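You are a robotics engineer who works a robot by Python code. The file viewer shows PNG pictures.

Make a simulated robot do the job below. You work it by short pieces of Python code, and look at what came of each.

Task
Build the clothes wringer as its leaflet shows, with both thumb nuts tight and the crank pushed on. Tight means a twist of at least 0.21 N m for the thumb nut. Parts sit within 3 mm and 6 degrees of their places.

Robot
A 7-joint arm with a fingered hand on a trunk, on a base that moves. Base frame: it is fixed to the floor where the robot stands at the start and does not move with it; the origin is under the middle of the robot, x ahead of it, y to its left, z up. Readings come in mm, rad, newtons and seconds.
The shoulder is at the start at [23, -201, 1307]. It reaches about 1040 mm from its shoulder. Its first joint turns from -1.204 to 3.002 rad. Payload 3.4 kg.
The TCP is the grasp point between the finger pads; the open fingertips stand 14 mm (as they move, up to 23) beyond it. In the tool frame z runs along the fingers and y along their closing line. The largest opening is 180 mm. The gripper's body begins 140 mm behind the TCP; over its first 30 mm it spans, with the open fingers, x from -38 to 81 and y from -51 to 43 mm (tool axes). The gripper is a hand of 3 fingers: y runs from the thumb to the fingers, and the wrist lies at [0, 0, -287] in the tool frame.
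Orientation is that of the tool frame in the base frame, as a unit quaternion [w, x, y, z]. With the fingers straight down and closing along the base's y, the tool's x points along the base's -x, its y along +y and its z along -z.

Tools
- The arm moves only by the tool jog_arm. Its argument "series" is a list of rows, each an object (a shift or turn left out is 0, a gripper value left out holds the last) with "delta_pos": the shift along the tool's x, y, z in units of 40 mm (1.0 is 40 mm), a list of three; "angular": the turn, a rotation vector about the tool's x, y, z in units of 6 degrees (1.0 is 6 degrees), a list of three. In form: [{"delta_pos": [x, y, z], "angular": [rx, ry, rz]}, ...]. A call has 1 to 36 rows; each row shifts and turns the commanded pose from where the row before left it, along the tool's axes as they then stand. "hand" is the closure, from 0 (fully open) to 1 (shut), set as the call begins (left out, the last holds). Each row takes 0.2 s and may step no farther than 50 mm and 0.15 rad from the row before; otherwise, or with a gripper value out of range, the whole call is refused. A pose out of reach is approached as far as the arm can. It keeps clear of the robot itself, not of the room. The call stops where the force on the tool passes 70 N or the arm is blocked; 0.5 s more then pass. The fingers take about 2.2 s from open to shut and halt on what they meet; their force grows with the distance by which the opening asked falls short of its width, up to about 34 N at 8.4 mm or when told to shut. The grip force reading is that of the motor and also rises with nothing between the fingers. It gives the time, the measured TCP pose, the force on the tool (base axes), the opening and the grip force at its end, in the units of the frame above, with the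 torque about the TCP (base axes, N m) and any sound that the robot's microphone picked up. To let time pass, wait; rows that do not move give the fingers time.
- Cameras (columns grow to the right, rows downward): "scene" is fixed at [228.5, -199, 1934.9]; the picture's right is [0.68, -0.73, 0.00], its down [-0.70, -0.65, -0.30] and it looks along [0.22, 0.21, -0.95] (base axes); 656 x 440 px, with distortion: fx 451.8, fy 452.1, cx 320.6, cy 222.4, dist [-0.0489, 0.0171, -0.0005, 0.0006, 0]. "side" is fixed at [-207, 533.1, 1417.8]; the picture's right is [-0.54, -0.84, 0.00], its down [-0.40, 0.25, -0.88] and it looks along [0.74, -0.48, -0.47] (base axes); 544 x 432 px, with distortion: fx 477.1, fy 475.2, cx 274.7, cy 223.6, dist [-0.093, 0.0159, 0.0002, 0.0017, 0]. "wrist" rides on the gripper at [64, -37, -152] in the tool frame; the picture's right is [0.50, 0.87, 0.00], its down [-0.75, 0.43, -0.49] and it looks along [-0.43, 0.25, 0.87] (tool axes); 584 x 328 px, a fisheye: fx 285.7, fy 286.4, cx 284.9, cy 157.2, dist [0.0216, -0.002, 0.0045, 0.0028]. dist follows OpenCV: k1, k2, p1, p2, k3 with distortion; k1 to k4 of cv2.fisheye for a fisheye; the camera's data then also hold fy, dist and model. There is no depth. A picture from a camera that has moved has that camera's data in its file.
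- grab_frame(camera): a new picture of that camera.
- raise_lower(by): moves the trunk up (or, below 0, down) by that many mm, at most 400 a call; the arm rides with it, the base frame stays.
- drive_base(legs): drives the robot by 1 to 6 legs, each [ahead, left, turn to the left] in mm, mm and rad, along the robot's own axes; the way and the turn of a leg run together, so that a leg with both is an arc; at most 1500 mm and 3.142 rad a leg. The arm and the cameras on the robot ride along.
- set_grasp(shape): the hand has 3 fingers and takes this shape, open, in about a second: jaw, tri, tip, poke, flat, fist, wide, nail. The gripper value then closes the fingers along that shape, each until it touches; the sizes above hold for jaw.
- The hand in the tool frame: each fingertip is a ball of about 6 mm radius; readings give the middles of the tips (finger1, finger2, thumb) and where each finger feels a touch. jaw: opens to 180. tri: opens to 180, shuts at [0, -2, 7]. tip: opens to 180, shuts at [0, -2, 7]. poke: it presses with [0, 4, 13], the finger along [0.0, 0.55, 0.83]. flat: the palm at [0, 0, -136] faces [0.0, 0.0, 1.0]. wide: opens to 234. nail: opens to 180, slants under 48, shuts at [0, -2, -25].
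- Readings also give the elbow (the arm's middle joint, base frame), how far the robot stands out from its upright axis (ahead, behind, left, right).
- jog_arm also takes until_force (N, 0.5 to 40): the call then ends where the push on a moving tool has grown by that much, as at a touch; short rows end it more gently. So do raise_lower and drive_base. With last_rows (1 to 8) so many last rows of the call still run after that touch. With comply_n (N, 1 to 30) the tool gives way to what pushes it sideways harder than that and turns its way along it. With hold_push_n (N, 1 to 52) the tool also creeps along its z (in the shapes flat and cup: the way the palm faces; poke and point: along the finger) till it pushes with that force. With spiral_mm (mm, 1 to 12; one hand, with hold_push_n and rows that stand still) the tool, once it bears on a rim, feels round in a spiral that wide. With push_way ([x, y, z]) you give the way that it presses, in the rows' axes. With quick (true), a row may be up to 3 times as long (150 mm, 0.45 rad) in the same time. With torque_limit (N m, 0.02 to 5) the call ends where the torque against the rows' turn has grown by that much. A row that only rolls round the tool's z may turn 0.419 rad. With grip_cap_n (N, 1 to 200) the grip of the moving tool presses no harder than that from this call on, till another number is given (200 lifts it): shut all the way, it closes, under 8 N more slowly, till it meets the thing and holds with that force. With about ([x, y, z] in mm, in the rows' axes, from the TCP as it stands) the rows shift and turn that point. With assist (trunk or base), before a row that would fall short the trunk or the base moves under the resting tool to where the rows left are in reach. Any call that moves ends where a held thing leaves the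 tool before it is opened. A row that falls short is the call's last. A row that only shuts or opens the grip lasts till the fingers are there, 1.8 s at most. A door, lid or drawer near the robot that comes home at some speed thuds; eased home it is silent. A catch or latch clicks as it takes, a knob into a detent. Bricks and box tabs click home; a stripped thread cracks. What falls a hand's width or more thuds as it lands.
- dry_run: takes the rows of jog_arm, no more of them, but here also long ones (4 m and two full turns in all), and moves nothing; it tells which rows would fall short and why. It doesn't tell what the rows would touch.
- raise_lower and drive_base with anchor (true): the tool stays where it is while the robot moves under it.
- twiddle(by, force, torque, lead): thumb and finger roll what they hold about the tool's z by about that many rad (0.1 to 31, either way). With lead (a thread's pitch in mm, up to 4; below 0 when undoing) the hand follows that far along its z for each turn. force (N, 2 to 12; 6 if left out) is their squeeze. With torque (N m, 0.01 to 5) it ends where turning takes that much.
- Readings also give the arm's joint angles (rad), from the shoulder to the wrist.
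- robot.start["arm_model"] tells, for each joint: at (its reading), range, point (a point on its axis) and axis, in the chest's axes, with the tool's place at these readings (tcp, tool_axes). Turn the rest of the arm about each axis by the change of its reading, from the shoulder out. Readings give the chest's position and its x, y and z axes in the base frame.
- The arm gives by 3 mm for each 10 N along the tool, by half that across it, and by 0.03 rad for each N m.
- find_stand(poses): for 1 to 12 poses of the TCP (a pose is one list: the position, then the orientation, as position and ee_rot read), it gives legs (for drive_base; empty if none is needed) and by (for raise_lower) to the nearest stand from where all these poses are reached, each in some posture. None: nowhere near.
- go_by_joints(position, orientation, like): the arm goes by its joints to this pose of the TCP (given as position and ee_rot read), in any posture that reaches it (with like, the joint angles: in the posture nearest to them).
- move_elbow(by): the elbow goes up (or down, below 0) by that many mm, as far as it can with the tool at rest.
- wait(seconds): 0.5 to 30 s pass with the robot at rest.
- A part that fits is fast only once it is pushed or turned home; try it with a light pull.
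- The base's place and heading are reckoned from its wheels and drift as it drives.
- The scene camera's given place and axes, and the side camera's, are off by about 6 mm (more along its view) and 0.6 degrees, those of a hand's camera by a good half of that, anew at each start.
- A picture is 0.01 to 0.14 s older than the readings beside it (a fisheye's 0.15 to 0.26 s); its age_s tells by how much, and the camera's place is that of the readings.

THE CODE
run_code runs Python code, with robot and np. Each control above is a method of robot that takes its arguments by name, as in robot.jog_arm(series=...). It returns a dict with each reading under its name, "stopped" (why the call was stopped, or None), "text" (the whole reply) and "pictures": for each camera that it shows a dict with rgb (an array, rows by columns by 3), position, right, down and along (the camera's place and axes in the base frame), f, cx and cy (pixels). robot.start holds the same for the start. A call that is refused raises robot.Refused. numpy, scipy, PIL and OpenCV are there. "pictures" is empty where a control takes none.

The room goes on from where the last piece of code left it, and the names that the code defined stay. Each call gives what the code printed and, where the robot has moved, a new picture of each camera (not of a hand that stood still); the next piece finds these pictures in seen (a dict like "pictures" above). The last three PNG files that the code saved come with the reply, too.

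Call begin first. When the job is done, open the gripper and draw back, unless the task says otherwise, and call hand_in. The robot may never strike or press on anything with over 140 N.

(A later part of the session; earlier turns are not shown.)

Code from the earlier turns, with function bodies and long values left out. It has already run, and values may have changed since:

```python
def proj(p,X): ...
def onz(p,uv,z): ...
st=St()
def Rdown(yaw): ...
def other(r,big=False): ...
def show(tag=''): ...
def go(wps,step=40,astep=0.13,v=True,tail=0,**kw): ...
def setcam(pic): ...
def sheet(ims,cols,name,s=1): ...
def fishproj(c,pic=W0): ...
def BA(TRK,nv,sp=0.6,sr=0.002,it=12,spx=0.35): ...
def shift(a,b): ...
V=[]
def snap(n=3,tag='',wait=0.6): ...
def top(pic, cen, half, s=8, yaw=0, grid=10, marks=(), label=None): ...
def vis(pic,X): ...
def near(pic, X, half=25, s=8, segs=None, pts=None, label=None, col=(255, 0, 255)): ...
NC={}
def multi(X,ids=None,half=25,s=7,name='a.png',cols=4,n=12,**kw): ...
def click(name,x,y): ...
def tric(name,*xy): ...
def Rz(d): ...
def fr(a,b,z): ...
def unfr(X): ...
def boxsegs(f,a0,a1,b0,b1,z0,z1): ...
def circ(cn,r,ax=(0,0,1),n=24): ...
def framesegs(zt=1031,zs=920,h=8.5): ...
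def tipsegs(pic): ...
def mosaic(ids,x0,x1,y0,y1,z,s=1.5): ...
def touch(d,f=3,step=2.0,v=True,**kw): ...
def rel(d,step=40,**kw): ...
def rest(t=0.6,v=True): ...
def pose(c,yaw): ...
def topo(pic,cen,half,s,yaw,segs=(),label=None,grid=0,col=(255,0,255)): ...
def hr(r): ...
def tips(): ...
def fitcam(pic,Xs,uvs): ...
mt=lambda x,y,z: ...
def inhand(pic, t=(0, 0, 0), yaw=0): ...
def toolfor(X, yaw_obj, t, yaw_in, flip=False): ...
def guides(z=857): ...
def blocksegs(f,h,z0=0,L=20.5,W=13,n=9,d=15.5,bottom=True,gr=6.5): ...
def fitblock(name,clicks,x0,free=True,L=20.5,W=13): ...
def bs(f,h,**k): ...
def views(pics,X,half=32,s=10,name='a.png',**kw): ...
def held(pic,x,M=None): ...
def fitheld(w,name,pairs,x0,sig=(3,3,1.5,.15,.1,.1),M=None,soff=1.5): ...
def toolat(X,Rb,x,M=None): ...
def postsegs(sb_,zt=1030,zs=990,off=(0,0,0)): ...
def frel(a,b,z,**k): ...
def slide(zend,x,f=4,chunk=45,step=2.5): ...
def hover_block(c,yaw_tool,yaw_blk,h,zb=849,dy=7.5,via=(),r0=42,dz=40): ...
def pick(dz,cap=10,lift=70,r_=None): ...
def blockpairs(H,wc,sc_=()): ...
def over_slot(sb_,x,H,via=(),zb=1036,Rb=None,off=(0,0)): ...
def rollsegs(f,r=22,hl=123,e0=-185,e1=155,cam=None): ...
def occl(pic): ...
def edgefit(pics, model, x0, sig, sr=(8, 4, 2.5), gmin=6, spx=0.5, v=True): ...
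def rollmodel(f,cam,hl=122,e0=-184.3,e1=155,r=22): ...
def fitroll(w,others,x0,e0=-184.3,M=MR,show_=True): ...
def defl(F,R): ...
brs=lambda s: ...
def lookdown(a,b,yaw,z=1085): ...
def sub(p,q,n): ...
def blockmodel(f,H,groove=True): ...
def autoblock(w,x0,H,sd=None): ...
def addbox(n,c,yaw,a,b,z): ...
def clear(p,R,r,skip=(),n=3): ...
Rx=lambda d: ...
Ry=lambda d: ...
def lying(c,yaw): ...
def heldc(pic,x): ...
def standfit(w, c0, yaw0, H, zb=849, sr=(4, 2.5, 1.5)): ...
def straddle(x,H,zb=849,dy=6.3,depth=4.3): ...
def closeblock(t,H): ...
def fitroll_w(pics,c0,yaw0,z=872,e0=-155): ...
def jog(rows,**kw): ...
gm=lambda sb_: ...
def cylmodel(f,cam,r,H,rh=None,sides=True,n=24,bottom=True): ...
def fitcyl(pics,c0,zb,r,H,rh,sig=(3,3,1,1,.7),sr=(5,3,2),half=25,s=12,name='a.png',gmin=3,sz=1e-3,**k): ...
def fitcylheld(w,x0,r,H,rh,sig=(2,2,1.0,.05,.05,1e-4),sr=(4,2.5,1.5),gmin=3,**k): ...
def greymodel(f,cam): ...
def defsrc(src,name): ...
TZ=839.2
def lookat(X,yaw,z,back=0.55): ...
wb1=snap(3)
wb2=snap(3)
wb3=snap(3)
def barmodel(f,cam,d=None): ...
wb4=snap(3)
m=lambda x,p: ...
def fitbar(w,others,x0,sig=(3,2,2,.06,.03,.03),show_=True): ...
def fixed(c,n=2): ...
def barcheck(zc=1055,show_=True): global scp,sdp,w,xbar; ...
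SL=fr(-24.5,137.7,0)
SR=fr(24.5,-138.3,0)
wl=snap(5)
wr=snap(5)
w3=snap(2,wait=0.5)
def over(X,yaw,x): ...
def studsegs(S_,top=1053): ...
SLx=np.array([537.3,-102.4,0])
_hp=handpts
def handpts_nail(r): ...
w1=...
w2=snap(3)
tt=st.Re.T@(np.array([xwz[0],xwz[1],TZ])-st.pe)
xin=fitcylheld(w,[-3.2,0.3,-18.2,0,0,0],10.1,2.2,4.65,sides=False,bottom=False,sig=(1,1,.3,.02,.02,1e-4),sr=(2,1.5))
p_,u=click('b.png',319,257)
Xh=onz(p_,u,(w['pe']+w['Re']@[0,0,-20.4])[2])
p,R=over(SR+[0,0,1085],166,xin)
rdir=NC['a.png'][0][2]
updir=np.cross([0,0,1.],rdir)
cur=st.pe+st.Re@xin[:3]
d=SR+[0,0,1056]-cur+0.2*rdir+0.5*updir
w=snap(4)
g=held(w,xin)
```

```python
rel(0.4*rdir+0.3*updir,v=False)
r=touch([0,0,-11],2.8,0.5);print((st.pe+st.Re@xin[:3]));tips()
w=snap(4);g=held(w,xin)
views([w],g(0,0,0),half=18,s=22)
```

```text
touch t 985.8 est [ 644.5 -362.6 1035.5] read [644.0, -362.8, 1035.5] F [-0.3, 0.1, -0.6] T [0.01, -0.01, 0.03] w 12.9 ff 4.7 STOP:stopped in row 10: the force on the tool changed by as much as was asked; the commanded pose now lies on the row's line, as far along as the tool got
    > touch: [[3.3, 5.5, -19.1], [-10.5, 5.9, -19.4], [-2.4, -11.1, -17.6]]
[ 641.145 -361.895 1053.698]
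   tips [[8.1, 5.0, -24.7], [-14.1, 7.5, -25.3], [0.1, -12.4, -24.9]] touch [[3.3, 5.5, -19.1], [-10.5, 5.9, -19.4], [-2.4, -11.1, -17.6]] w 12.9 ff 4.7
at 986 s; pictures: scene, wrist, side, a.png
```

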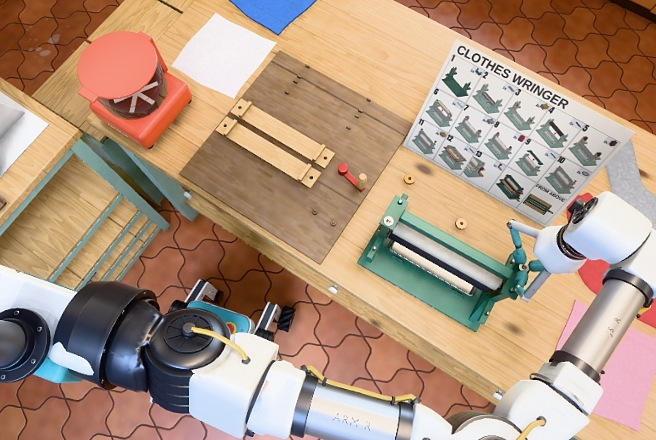

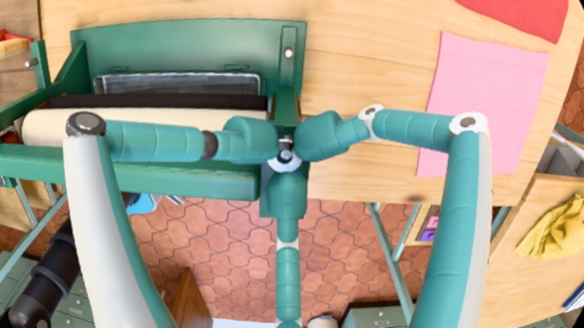

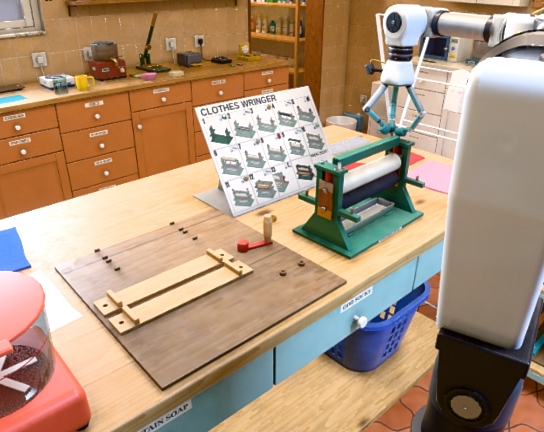

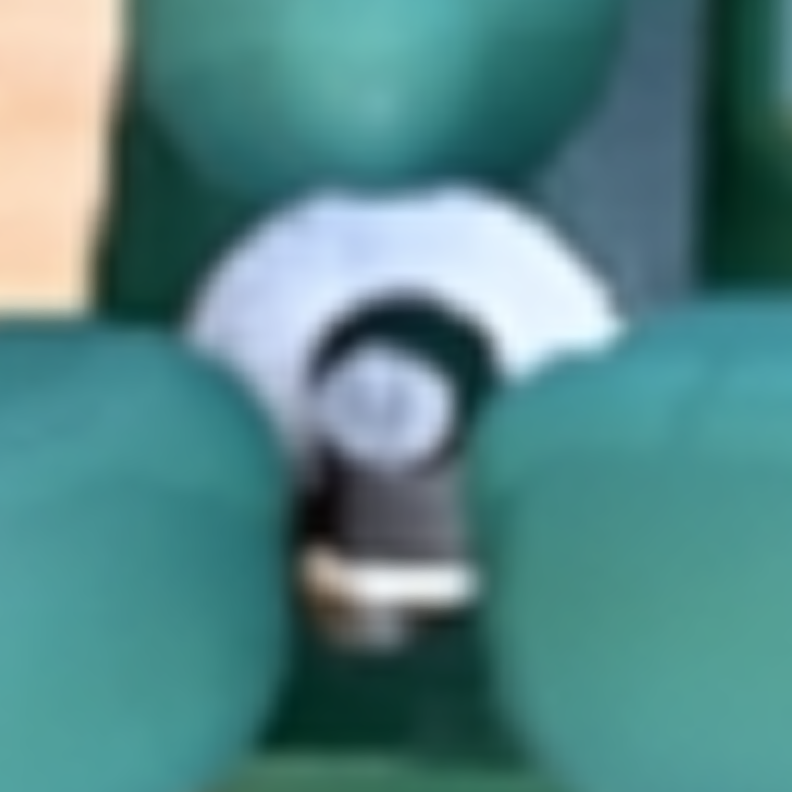

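```python
rel(-1.0*rdir+[0,0,0.5],v=False)
r=touch([0,0,-8],2.8,0.5);print((st.pe+st.Re@xin[:3]));tips()
w=snap(4);g=held(w,xin)
views([w],g(0,0,0),half=18,s=22)
```

```text
touch t 990.5 est [ 645.1 -362.3 1028.4] read [645.8, -361.4, 1028.4] F [3.0, 0.0, -0.2] T [0.02, 0.05, 0.01] w 11.2 ff 5.1 STOP:stopped in row 16: the force on the tool changed by as much as was asked; the commanded pose now lies on the row's line, as far along as the tool got
    > touch: [[5.0, 4.4, -19.1], [-5.4, 3.4, -23.7], [-2.4, -8.9, -18.3]]
[ 641.758 -361.654 1046.628]
   tips [[9.7, 5.3, -24.2], [-10.1, 6.1, -27.3], [-0.2, -10.6, -26.0]] touch [[5.0, 4.4, -19.1], [-5.4, 3.4, -23.7], [-2.4, -8.9, -18.3]] w 11.2 ff 5.1
at 991 s; pictures: scene, wrist, side, a.png
```

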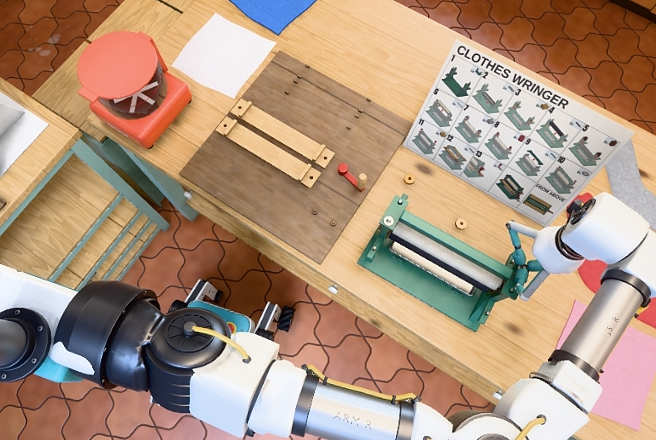

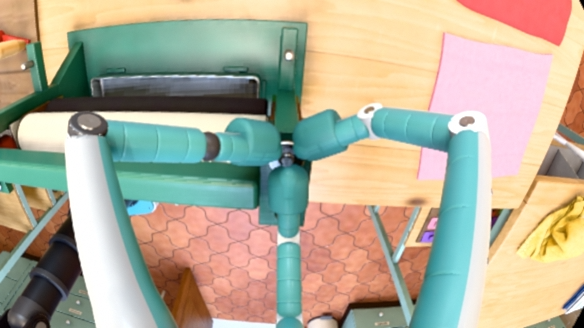

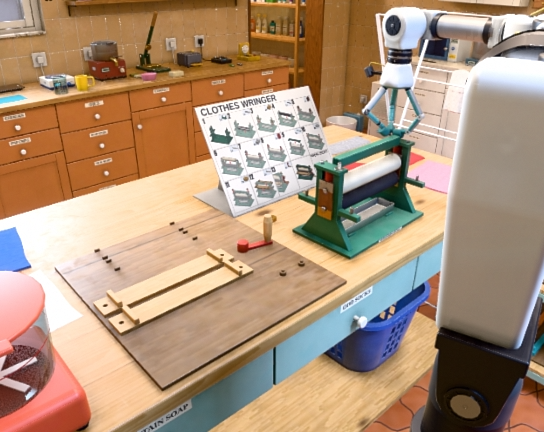

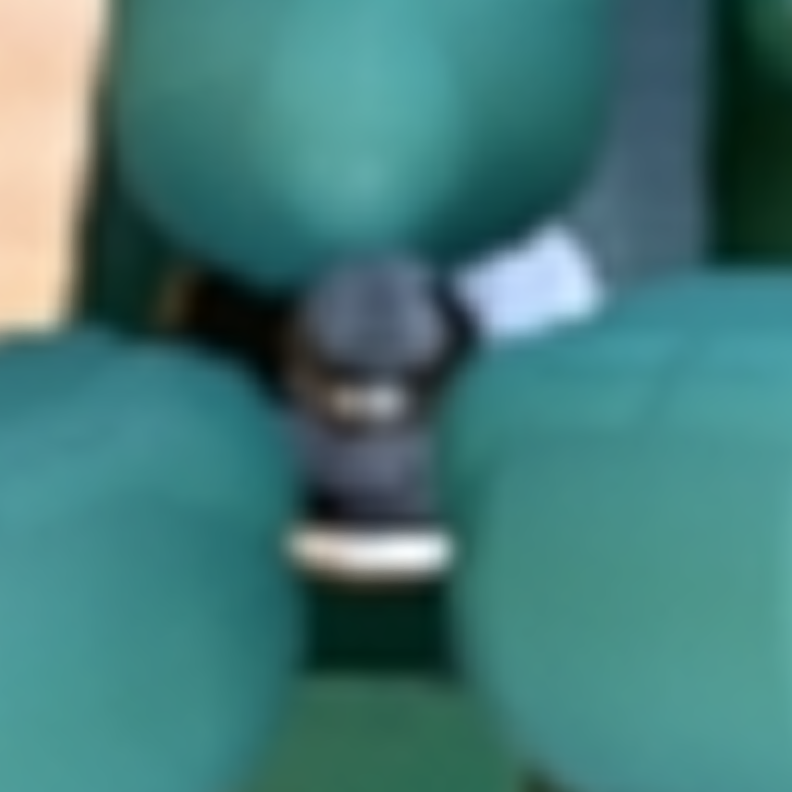

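```python
jog([{}],hand=0.85);show();tips()
rel([0,0,18],step=6,until_force=4);w=snap(4)
sheet([near(p_,SR+[0,0,1042],20,18,segs=cylmodel(pose(SR+[0,0,1037.3],0),p_['position'],10.1,2.2,None,sides=False,bottom=False)) for p_ in(w,fixed('side',4))],2,'a.png')
```

```text
t 992.3 est [ 645.  -362.5 1028.2] read [644.9, -362.9, 1028.0] F [-0.1, 0.1, 0.9] T [0.0, 0.02, -0.01] w 26.4 ff 0.0 
   tips [[18.8, 10.3, -23.8], [-16.7, 10.3, -25.2], [0.2, -19.9, -24.8]] touch None w 26.4 ff 0.0
 t 993.5 est [ 644.7 -362.8 1046. ] read [643.9, -363.3, 1045.7] F [-0.2, -0.1, -1.1] T [0.0, -0.02, -0.02] w 26.7 ff 0.1
at 994 s; pictures: scene, wrist, side, a.png
```

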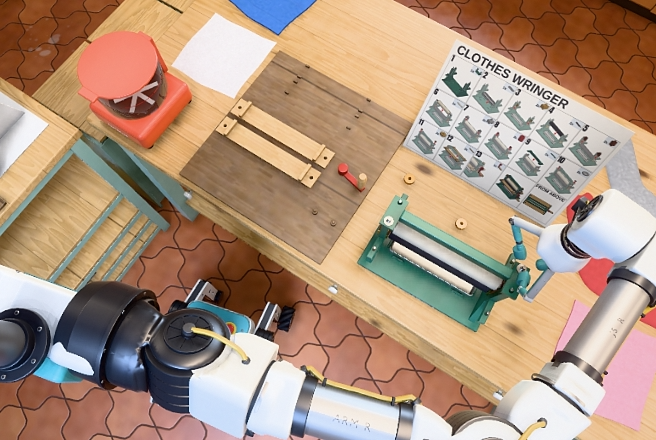

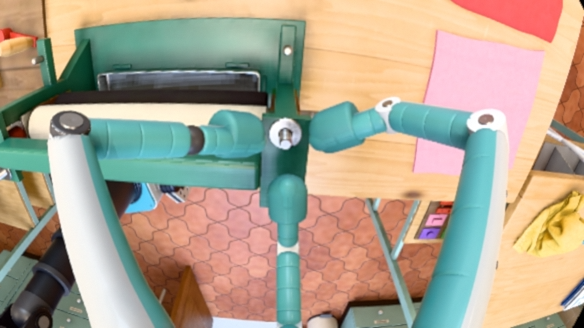

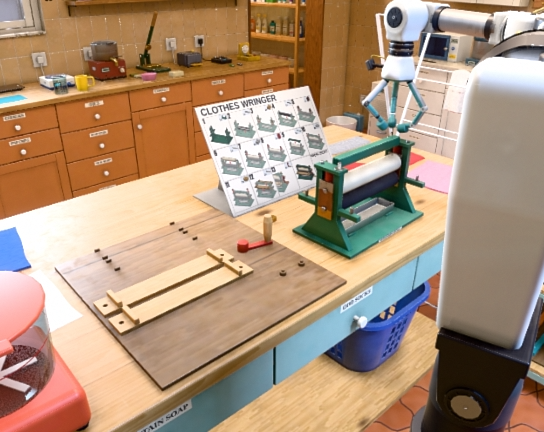

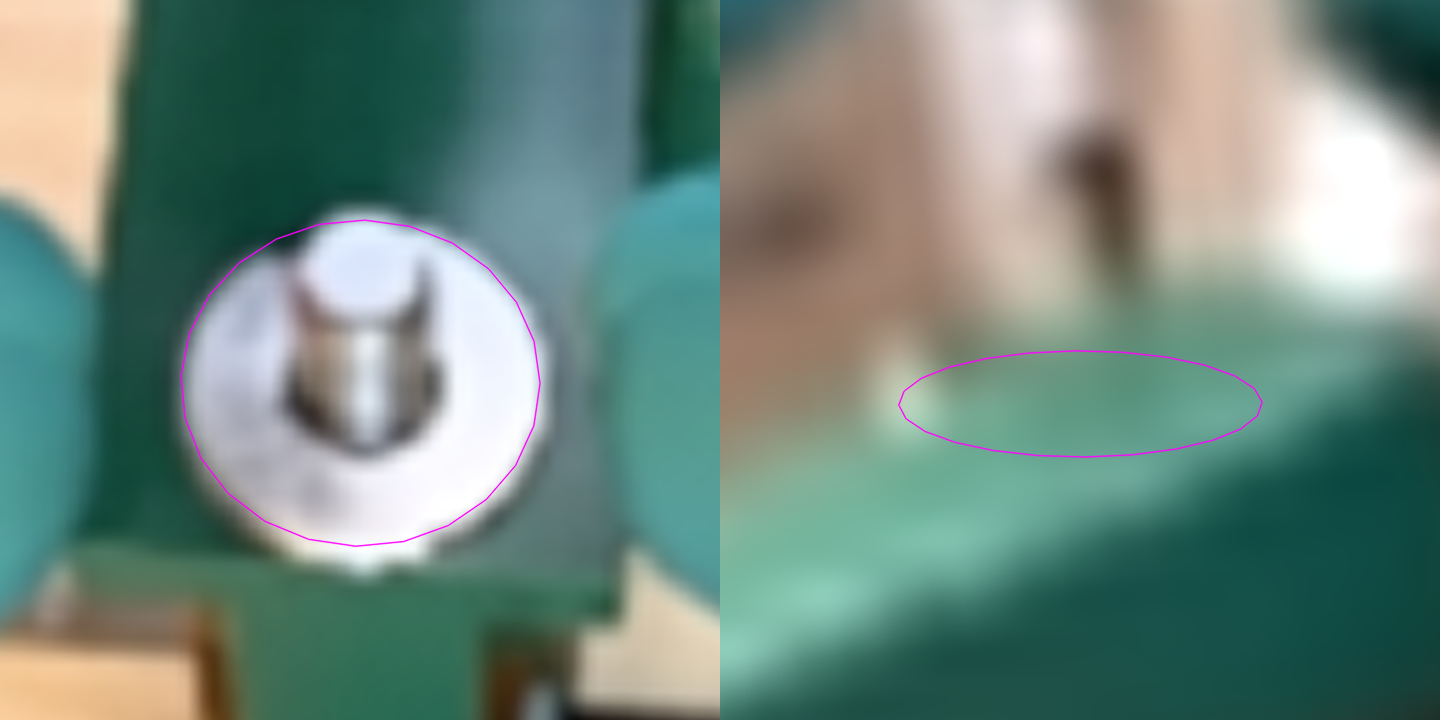

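```python
N1=np.array([726,-46,TZ]);N2=np.array([721,-218,TZ])
def elev(p,X): d=p['position']-X;return np.degrees(np.arcsin(d[2]/np.linalg.norm(d))),np.linalg.norm(d)
cands=[]
allp=list(V)+[w1,w2,w3,wb1,wb2,wb3,wb4,wl,wr]
for N in(N1,N2):
    cs=[]
    for i,p in enumerate(allp):
        u=proj(p,N)
        if (N-p['position'])@p['along']>0 and 5<u[0]<579 and 5<u[1]<323:
            e,D=elev(p,N);cs.append((round(e),round(D),i))
    cs=sorted([c_ for c_ in cs if c_[1]<420]);print(cs);cands.append(cs[:4])
sheet([near(allp[c_[2]],N+[0,0,8],24,8,label=c_) for N,cs in zip((N1,N2),cands) for c_ in cs],4,'a.png')
```

```text
[(30, 342, 72), (30, 369, 114), (32, 287, 138), (32, 287, 155), (32, 290, 137), (32, 348, 73), (34, 384, 113), (35, 300, 139), (35, 362, 71), (35, 414, 112), (37, 327, 107), (38, 415, 60), (38, 415, 115), (39, 315, 136), (40, 342, 106), (42, 373, 58), (44, 297, 26), (44, 337, 105), (44, 366, 108), (45, 342, 122), (45, 342, 156), (50, 342, 55), (50, 416, 0), (52, 364, 54), (53, 403, 8), (54, 373, 89), (55, 374, 88), (57, 395, 87), (60, 168, 146), (60, 168, 154), (63, 187, 147), (67, 213, 145), (67, 213, 153)]
[(25, 412, 72), (26, 417, 73), (39, 336, 113), (40, 370, 112), (43, 370, 115), (48, 197, 146), (48, 197, 154), (50, 270, 26), (51, 213, 147), (54, 313, 40), (55, 238, 145), (55, 238, 153), (56, 314, 55), (57, 354, 70), (59, 338, 54), (60, 349, 89), (60, 350, 88), (61, 386, 97), (61, 413, 110), (63, 372, 87), (63, 409, 96), (64, 416, 39), (65, 411, 53), (65, 411, 133)]
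at 994 s; pictures: a.png
```

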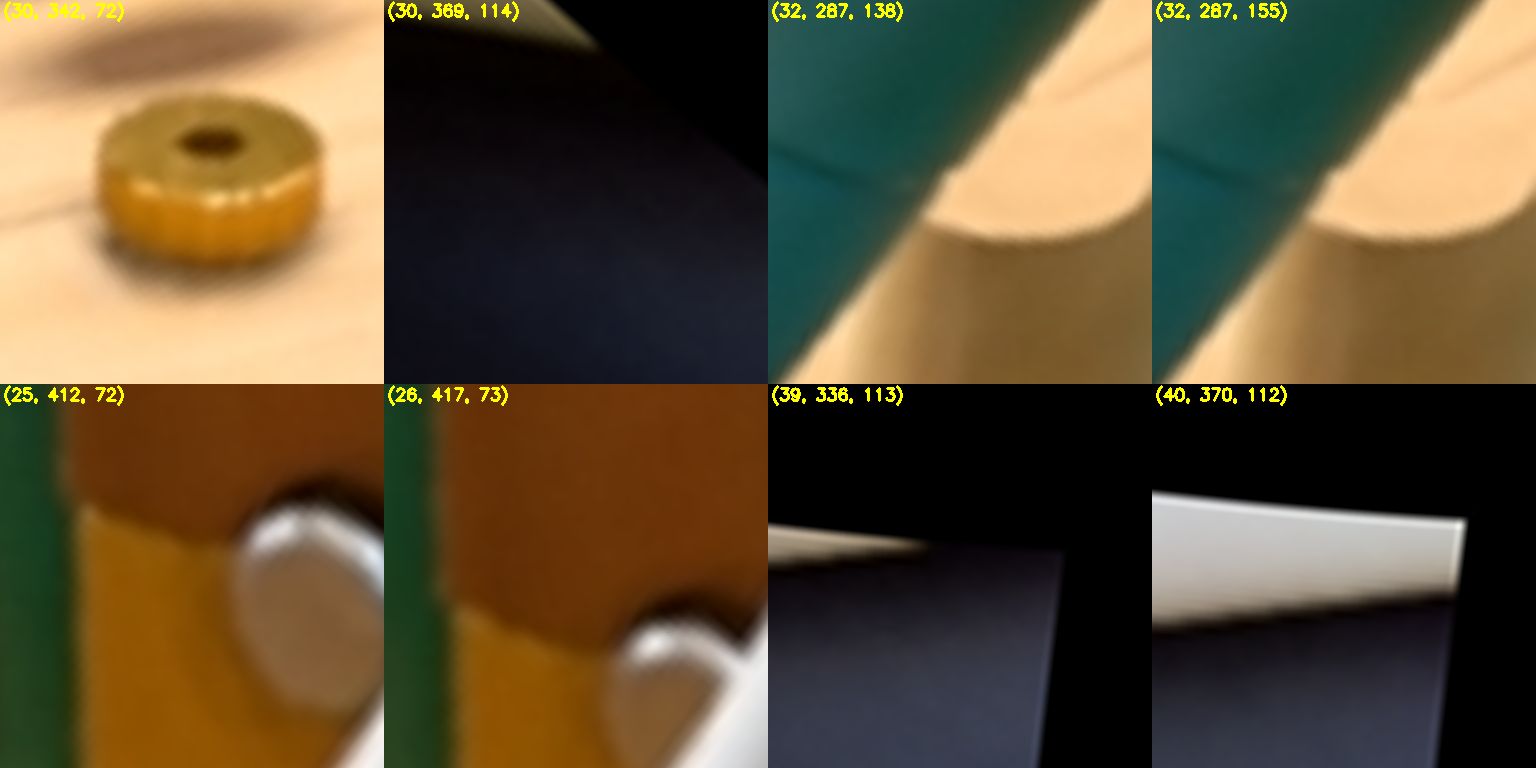

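```python
handpts=_hp
R=Rdown(226)
go([(st.pe+[0,0,70],None),(np.array([720,-150,1120.]),Rdown(200)),(N1+[0,0,200],R)],step=35)
other(robot.set_grasp(shape='jaw'));jog([{}],hand=hr(28),grip_cap_n=10)
print(min([clear(N1+[0,0,z],R,28,skip=('table',),n=1)[0]+(z,) for z in range(16,250,8)]))
go([(N1+[-25,25,70],R)],step=25);w1=snap(4)
go([(N1+[0,0,45],R)],step=15);w2=snap(4)
def nutmodel(f,cam,r=14,H=14,hr_=9.5,rh=4.2): return cylmodel(lambda a,b,z:f(a,b,z+H-hr_),cam,r,hr_,rh)
m=lambda x,p:nutmodel(pose([x[0],x[1],TZ],0),p['position'],x[2],x[3],x[4],x[5])
xn=edgefit([w1,w2,V[72]],m,[N1[0],N1[1],14,14,9.5,4.2],[3,3,1,2,2,.7],sr=(5,3,2),gmin=3,spx=.3);print(xn.round(2))
sheet([near(p,[xn[0],xn[1],TZ+8],24,11,segs=m(xn,p)) for p in(w1,w2,V[72])],3,'a.png')
```

```text
t 997.3 est [ 726.7  -46.3 1039.8] read [726.7, -46.5, 1040.1] F [0.3, -0.2, 0.1] T [-0.02, -0.01, 0.01] w 26.7 ff 0.0 
(38.8, 'mat', 64, 16)
 t 1002.5 est [700.  -21.2 908.5] read [699.1, -21.4, 907.7] F [-0.4, -1.0, 0.3] T [0.04, -0.02, 0.0] w 43.4 ff 0.1 
 t 1004.2 est [725.8 -46.1 884.5] read [725.4, -46.3, 885.1] F [-0.5, -0.4, 0.2] T [0.0, -0.03, -0.02] w 43.4 ff 0.1 
n [31, 51, 51] med px 0.31
[725.68 -47.79  13.97  13.66  11.56   3.98]
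at 1005 s; pictures: scene, wrist, side, a.png
```

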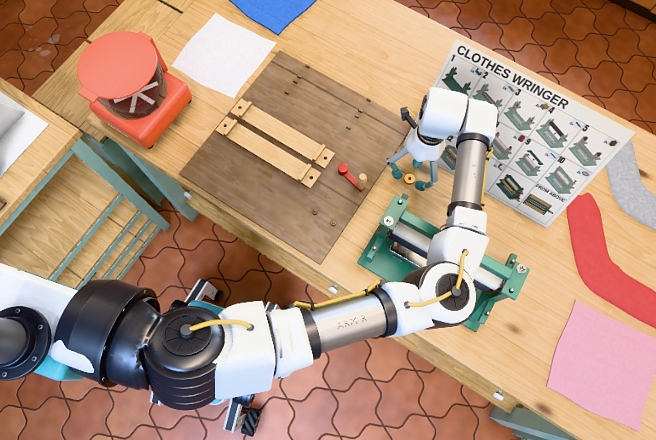

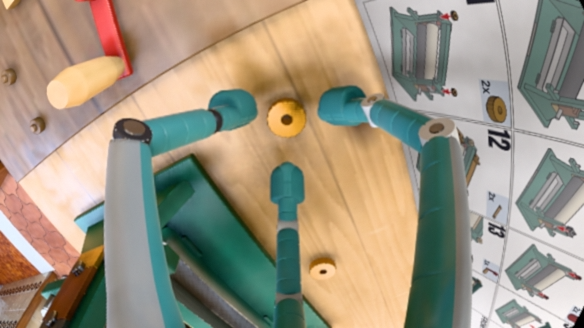

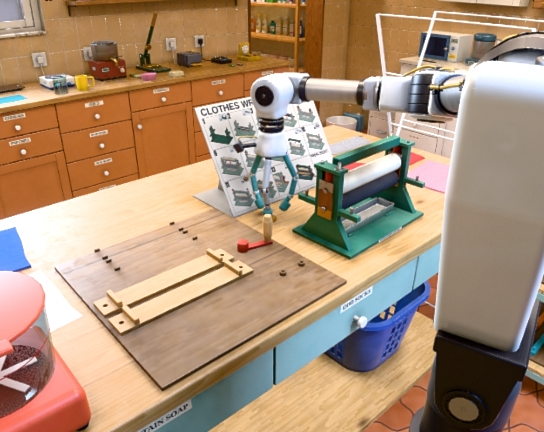

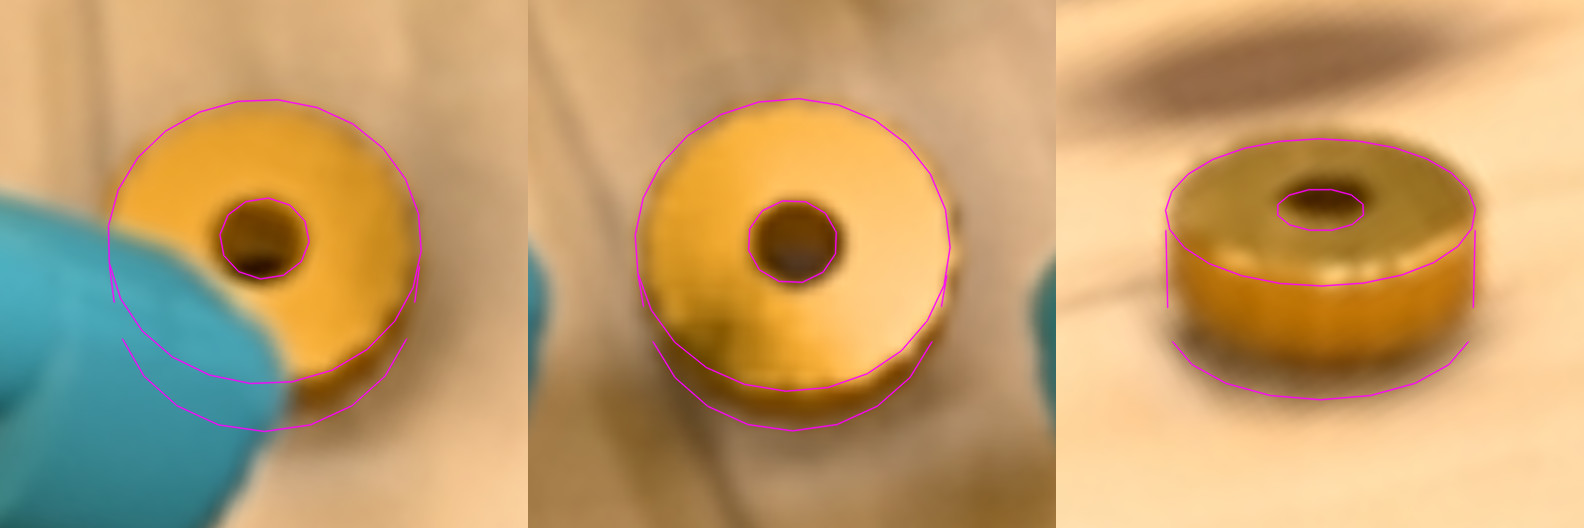

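```python
from PIL import Image
im=w2['rgb'];c1=Image.fromarray(im[0:200,370:584]).resize((214*6,200*6),Image.LANCZOS).rotate(90,expand=True);c1.save('a.png')
```

```text
at 1005 s; pictures: a.png
```

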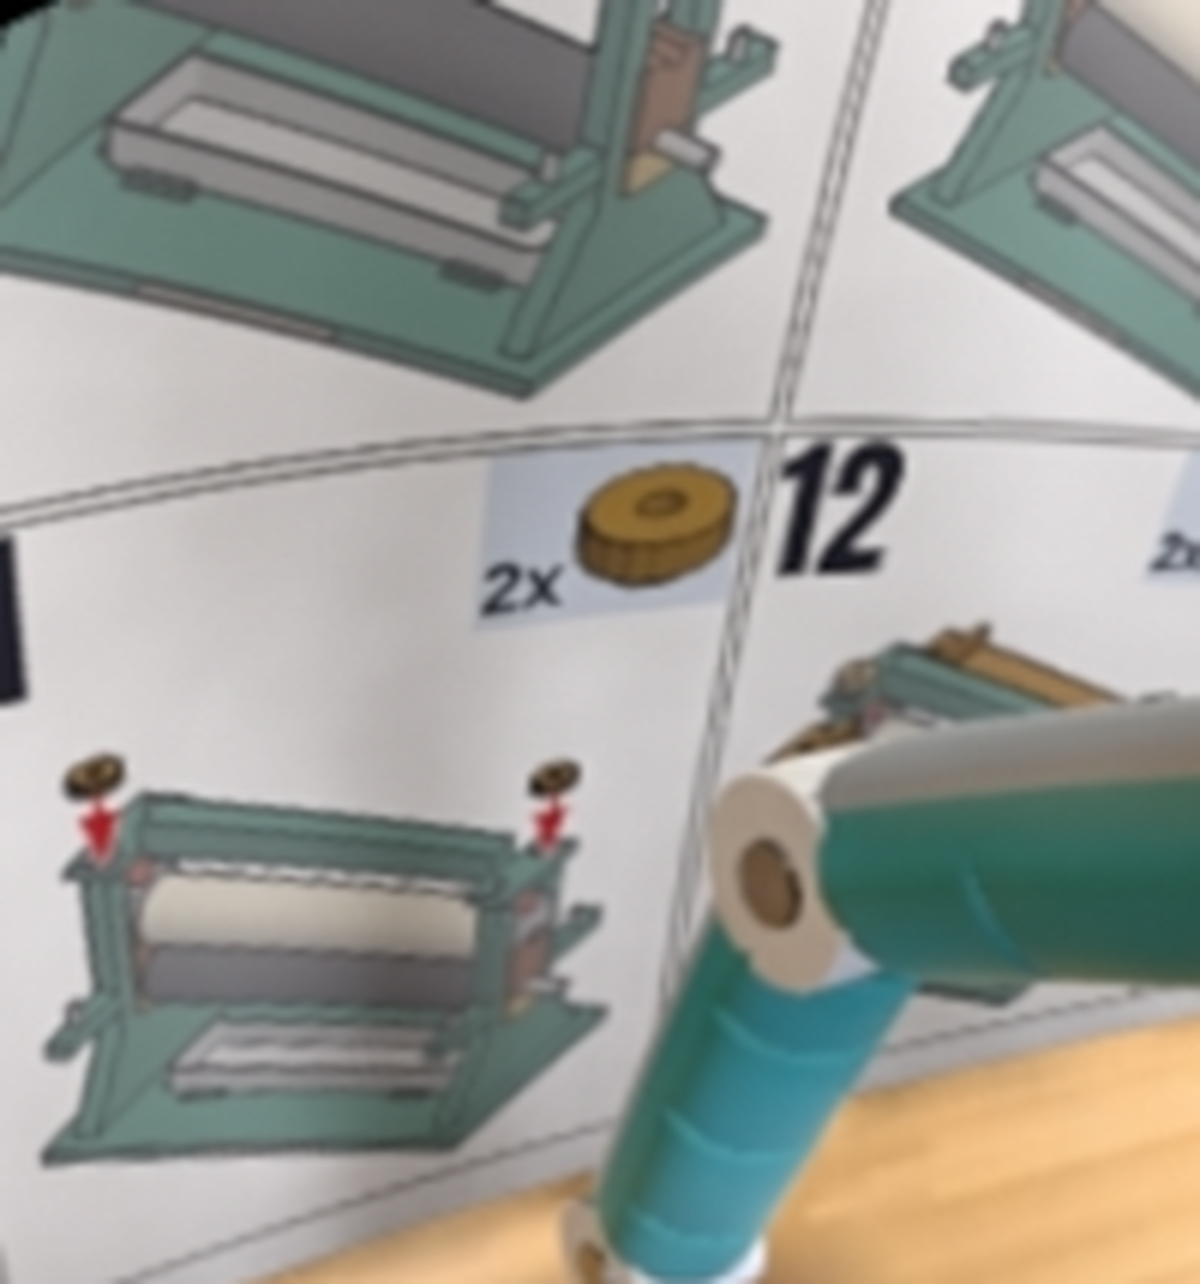

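```python
NR,NH,NRIM,NHOLE=14.0,14.0,9.5,4.25
def fitnut(w,c,zb):
    m=lambda x,p:nutmodel(pose([x[0],x[1],zb+x[2]],0),p['position'],NR,NH,NRIM,NHOLE)[:2]
    x=edgefit([w],m,[c[0],c[1],0],[3,3,.4],sr=(4,2.5,1.5),gmin=3,spx=.3)
    views([w],[x[0],x[1],zb+8],half=26,s=13,segs=m(x,w));t=st.Re.T@(np.array([x[0],x[1],zb+x[2]])-st.pe);print(x.round(2),'in tool',t.round(2));return t
N1=np.array([xn[0],xn[1],TZ])
go([(N1+[0,0,22],R)],step=6,until_force=3,hand=hr(24),v=False)
r=touch([0,0,-9],2.5,0.6);tips()
rel([0,0,2.6],step=1.5);w=snap(4)
tt=fitnut(w,N1,TZ)
```

```text
touch t 1009.7 est [726.7 -47.9 854.4] read [727.2, -48.3, 854.4] F [1.1, -0.2, 0.4] T [-0.03, -0.05, -0.02] w 35.8 ff 0.1 STOP:stopped in row 15: the force on the tool changed by as much as was asked; the commanded pose now lies on the row's line, as far along as the tool got
   tips [[20.6, 11.7, 6.8], [-20.9, 12.4, 6.4], [-0.2, -25.5, 6.8]] touch None w 35.8 ff 0.1
 t 1010.5 est [727.3 -47.6 856.8] read [728.4, -47.2, 856.7] F [-0.5, -0.5, -0.4] T [-0.02, 0.02, -0.01] w 35.8 ff 0.0 
n [35] med px 0.26
[725.98 -47.59  -0.1 ] in tool [-0.9  -1.   17.74]
at 1011 s; pictures: scene, wrist, side, a.png
```

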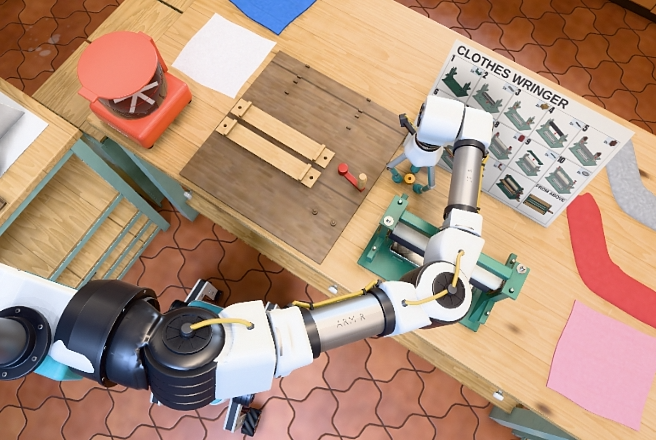

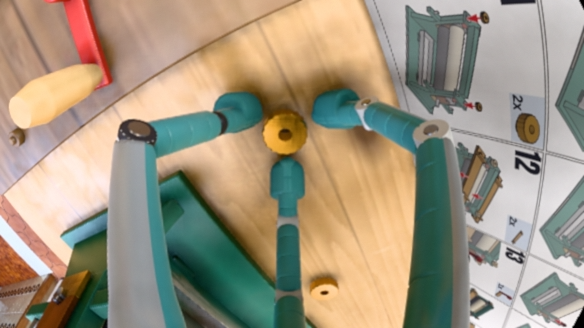

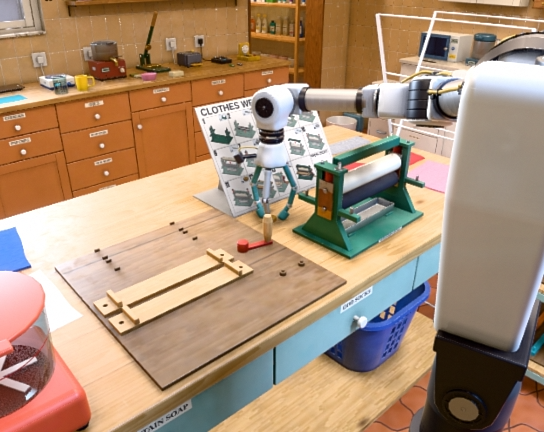

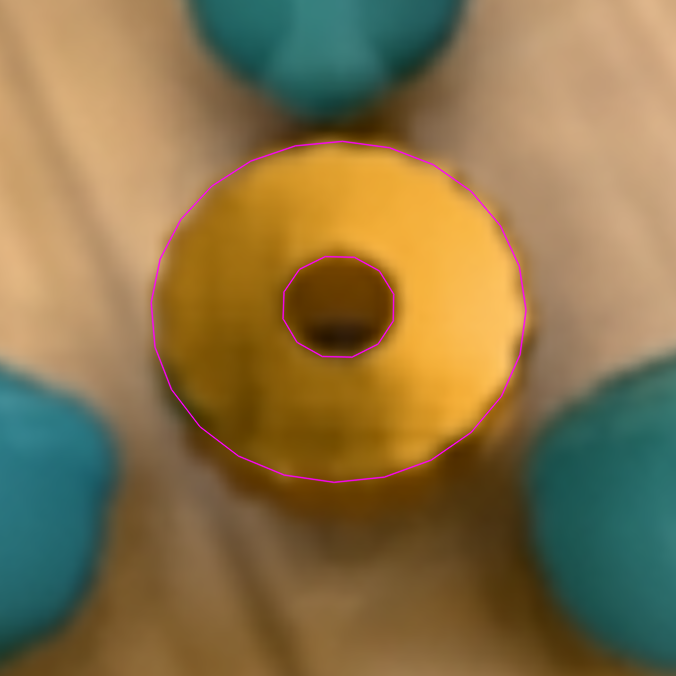

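```python
rel(st.Re@[tt[0],tt[1],1.5],v=False)
jog([{}],hand=1,grip_cap_n=10);rest(0.8,v=False);show();tips()
rel([0,0,10],step=4,v=False);rel([0,0,50],step=20,v=False);tips()
w=snap(4)
NH=12.5
def fitnutheld(w,x0,sig=(2,2,.6,.03,.03,1e-4),sr=(4,2.5,1.5)):
    x=edgefit([w],lambda x,p:nutmodel(held(w,x),p['position'],NR,NH,NRIM,NHOLE)[:2],x0,sig,sr=sr,gmin=3,spx=0.3)
    print('t',x[:3].round(2),'deg',np.degrees(x[3:]).round(1));return x
xin=fitnutheld(w,[0,0,16.2,0,0,0]);g=held(w,xin)
sheet([near(p,g(0,0,7),25,13,segs=nutmodel(g,p['position'],NR,NH,NRIM,NHOLE)+[circ(g(0,0,0),NHOLE)]) for p in(w,fixed('side',5))],2,'a.png')
```

```text
t 1013.8 est [726.1 -47.6 855.6] read [726.5, -47.7, 855.7] F [0.5, 0.9, -0.5] T [0.0, -0.02, 0.0] w 24.0 ff 10.2 
    > touch: [[11.6, 7.3, 6.3], [-11.2, 7.9, 7.7], [1.0, -12.3, 6.5]]
   tips [[14.8, 9.2, 7.3], [-15.8, 8.9, 7.1], [-0.5, -16.4, 6.3]] touch [[11.6, 7.3, 6.3], [-11.2, 7.9, 7.7], [1.0, -12.3, 6.5]] w 24.0 ff 10.2
   tips [[15.7, 8.6, 7.7], [-15.2, 8.9, 6.1], [-0.6, -15.7, 6.6]] touch [[12.5, 6.8, 7.0], [-10.6, 8.1, 6.8], [0.6, -12.6, 6.9]] w 23.5 ff 10.4
n [24] med px 0.4
t [-0.82  1.65 15.85] deg [-0.8 -0.8  0. ]
at 1017 s; pictures: scene, wrist, side, a.png
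```

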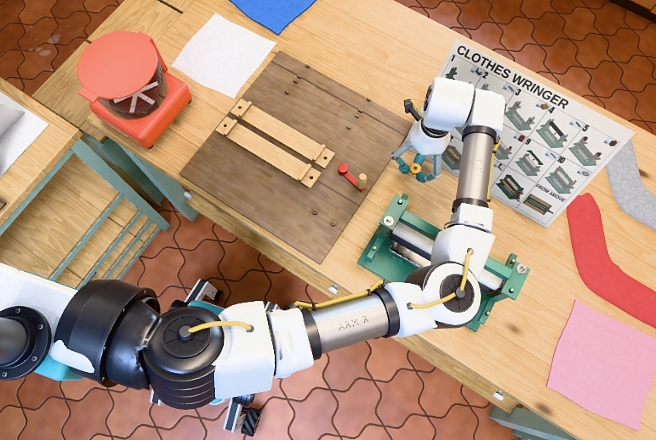

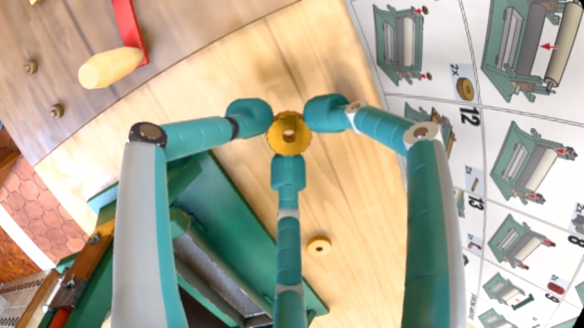

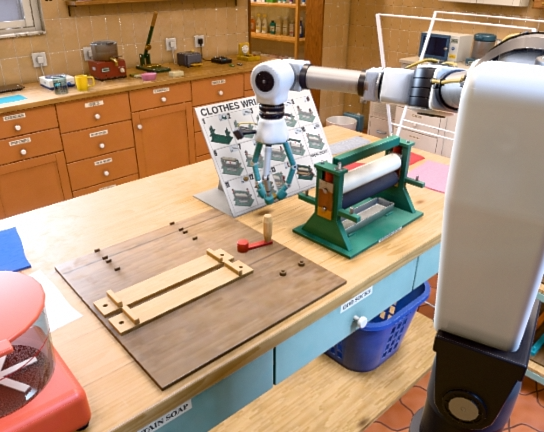

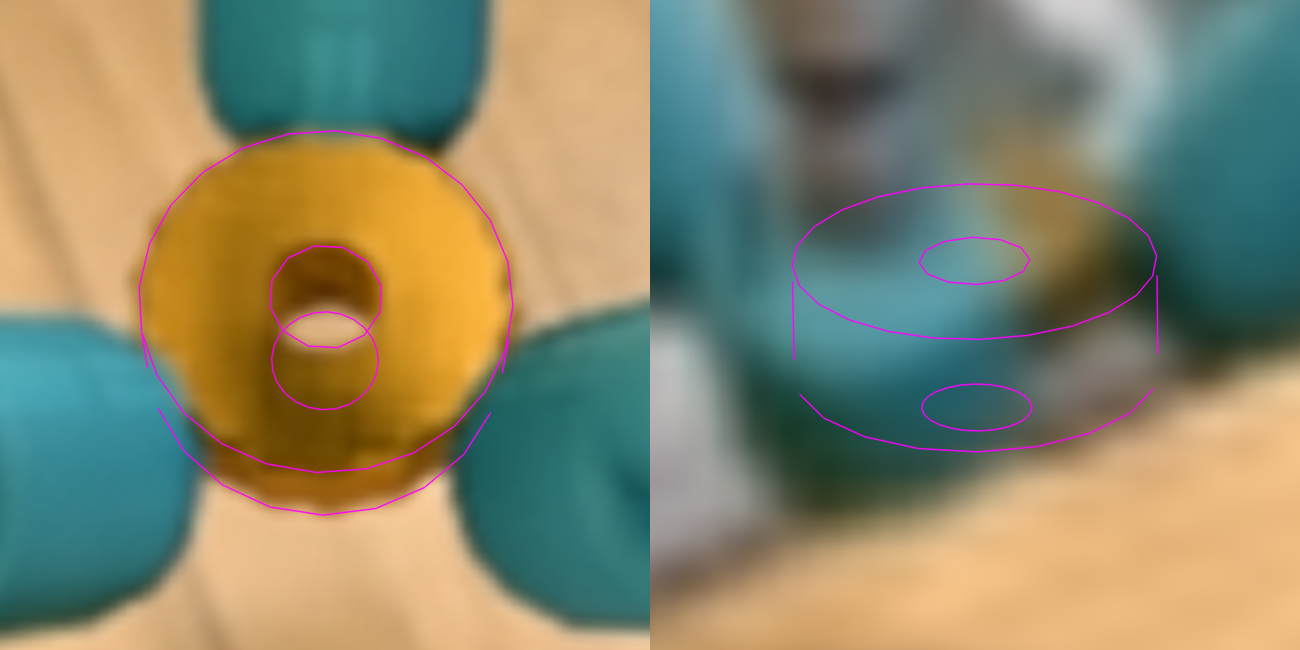

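```python
NR,NH=13.85,14.5
xin=fitnutheld(w,[0.1,1.1,15.9,0,0,0],sig=(2,2,.1,.01,.01,1e-4));xin[3:]=0
p,R=over(SLx+[0,0,1080],262,xin)
go([(st.pe+[-10,0,190],None),(p+[0,0,15],R),(p,R)],step=30,astep=0.08);tips()
def studfit(w,S_,show_=True,top=True):
    m=lambda x,p:([circ([x[0],x[1],1053+x[2]],3.0,n=12)] if top else [])+[circ([x[0]+x[3],x[1]+x[4],1039.5+x[2]],10.1)]
    x=edgefit([w],m,[S_[0],S_[1],0,0,0],[2,2,.3,.4,.4],sr=(3,2,1.5),gmin=3,spx=.3);print('stud',x.round(2));return x,m(x,w)
w=snap(5);xin=fitnutheld(w,xin,sig=(2,2,.1,.01,.01,1e-4));g=held(w,xin)
xst,sg=studfit(w,SLx)
views([w],SL+[0,0,1066],half=32,s=14,segs=nutmodel(g,w['position'],NR,NH,NRIM,NHOLE)+sg)
```

```text
n [27] med px 0.42
t [-0.11  1.35 15.9 ] deg [0.1 0.1 0. ]
 t 1020.2 est [ 535.1 -101.3 1096.5] read [534.0, -100.9, 1097.0] F [0.1, -0.4, -0.1] T [0.0, -0.03, -0.01] w 23.2 ff 10.1 
    > touch: [[12.5, 6.5, 6.4], [-10.5, 7.4, 6.5], [1.4, -13.2, 6.7]]
   tips [[15.0, 9.5, 6.9], [-15.2, 8.9, 6.1], [-0.6, -15.7, 6.6]] touch [[12.5, 6.5, 6.4], [-10.5, 7.4, 6.5], [1.4, -13.2, 6.7]] w 23.2 ff 10.1
n [23] med px 0.02
t [ 0.03  1.22 15.9 ] deg [ 0. -0.  0.]
n [24] med px 0.35
stud [ 537.71 -102.37   -0.      0.15   -0.37]
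at 1021 s; pictures: scene, wrist, side, a.png
```

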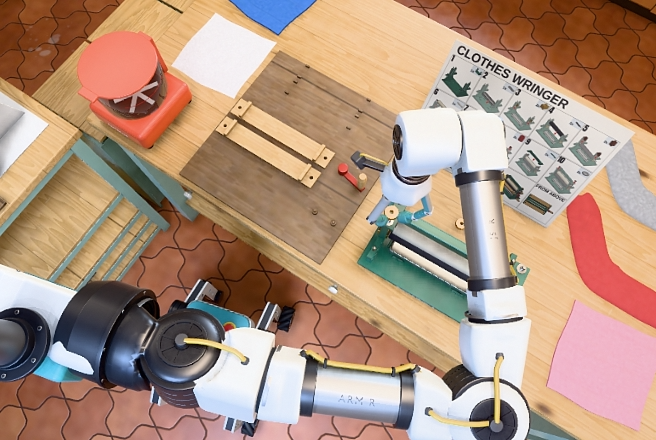

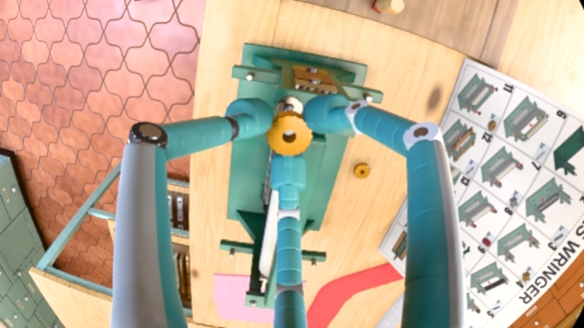

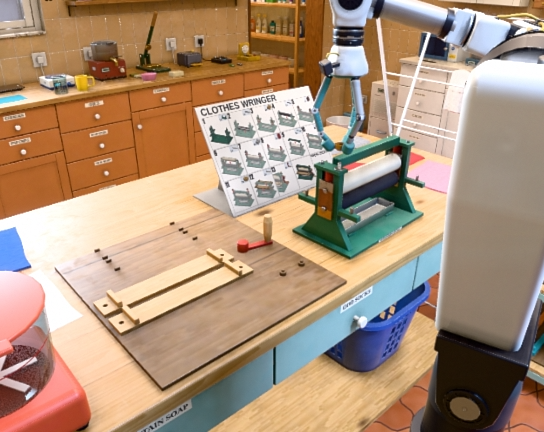

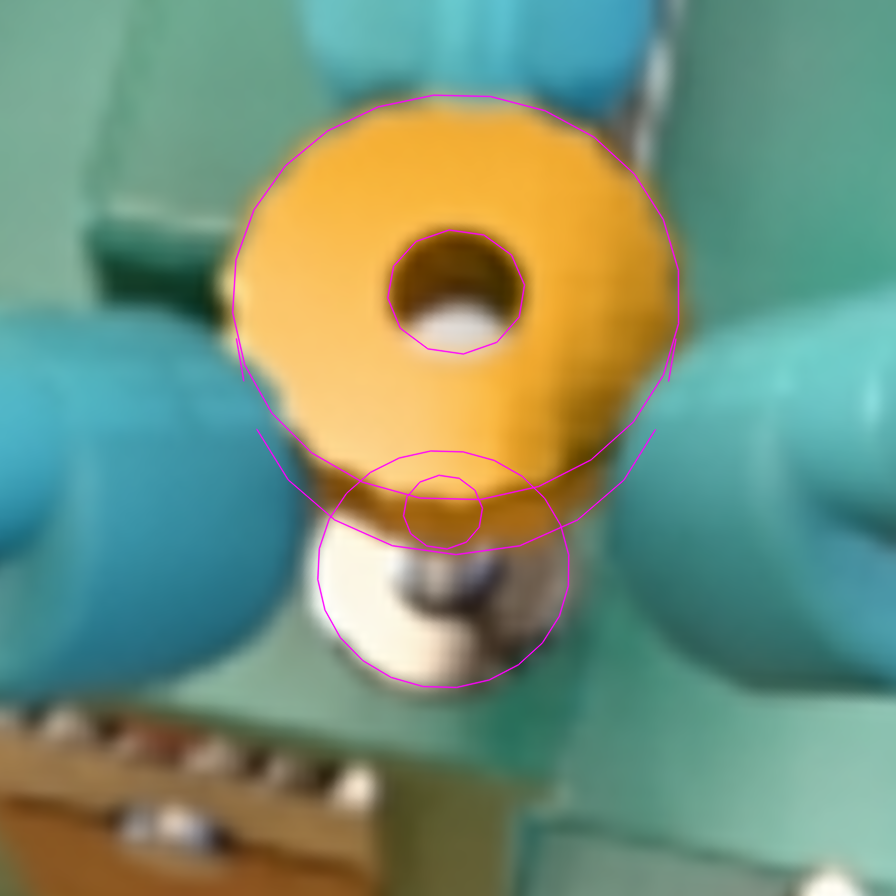

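```python
SLx=np.array([537.5,-102.4,0]);xin[3:]=0
p,R=over(SLx+[0,0,1058],262,xin)
go([(p+[0,0,10],R)],step=6,v=False);go([(p,R)],step=4,until_force=3)
w=snap(4);g=held(w,xin);print(g(0,0,0))
xst,sg=studfit(w,SLx,top=False)
r=touch([0,0,-10],2.5,0.5);print(st.pe+st.Re@xin[:3]);rest();tips()
w2=snap(4);x2=fitnutheld(w2,xin,sig=(2,2,.3,.03,.03,1e-4));g2=held(w2,x2)
sheet([near(w,SL+[0,0,1060],28,10,segs=nutmodel(g,w['position'],NR,NH,NRIM,NHOLE)+sg),near(w2,SL+[0,0,1060],28,10,segs=nutmodel(g2,w2['position'],NR,NH,NRIM,NHOLE)),near(fixed('side',5),SL+[0,0,1055],28,10)],3,'a.png')
```

```text
t 1022.9 est [ 536.5 -102.3 1074. ] read [536.9, -102.3, 1074.1] F [0.8, 0.4, -1.0] T [0.04, 0.03, 0.04] w 23.2 ff 10.1 
    > touch: [[11.7, 6.8, 7.3], [-11.2, 8.3, 8.0], [1.4, -12.1, 7.2]]
[ 537.663 -102.412 1058.061]
n [9] med px 0.28
stud [ 537.2  -101.99   -0.01   -0.01    0.02]
touch t 1027.7 est [ 536.6 -102.4 1063.7] read [537.0, -102.9, 1062.8] F [-0.4, -0.5, -0.8] T [0.0, 0.0, 0.02] w 24.0 ff 6.8 
    > touch: [[12.7, 6.3, 6.9], [-10.4, 8.3, 6.2], [0.8, -12.9, 6.8]]
[ 537.779 -102.555 1047.806]
rest t 1028.3 est [ 536.6 -102.4 1063.7] read [536.7, -103.0, 1062.5] F [-0.1, -0.3, 0.1] T [0.01, 0.0, -0.02] w 24.0 ff 7.0 
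    > touch: [[11.8, 6.7, 7.3], [-11.1, 8.3, 7.8], [1.5, -12.3, 7.2]]
   tips [[15.0, 9.5, 6.9], [-15.2, 8.9, 6.1], [-0.6, -15.7, 6.6]] touch [[11.8, 6.7, 7.3], [-11.1, 8.3, 7.8], [1.5, -12.3, 7.2]] w 24.0 ff 7.0
n [25] med px 0.21
t [-0.23  1.47 15.88] deg [-0.4  0.1  0. ]
at 1029 s; pictures: scene, wrist, side, a.png
```

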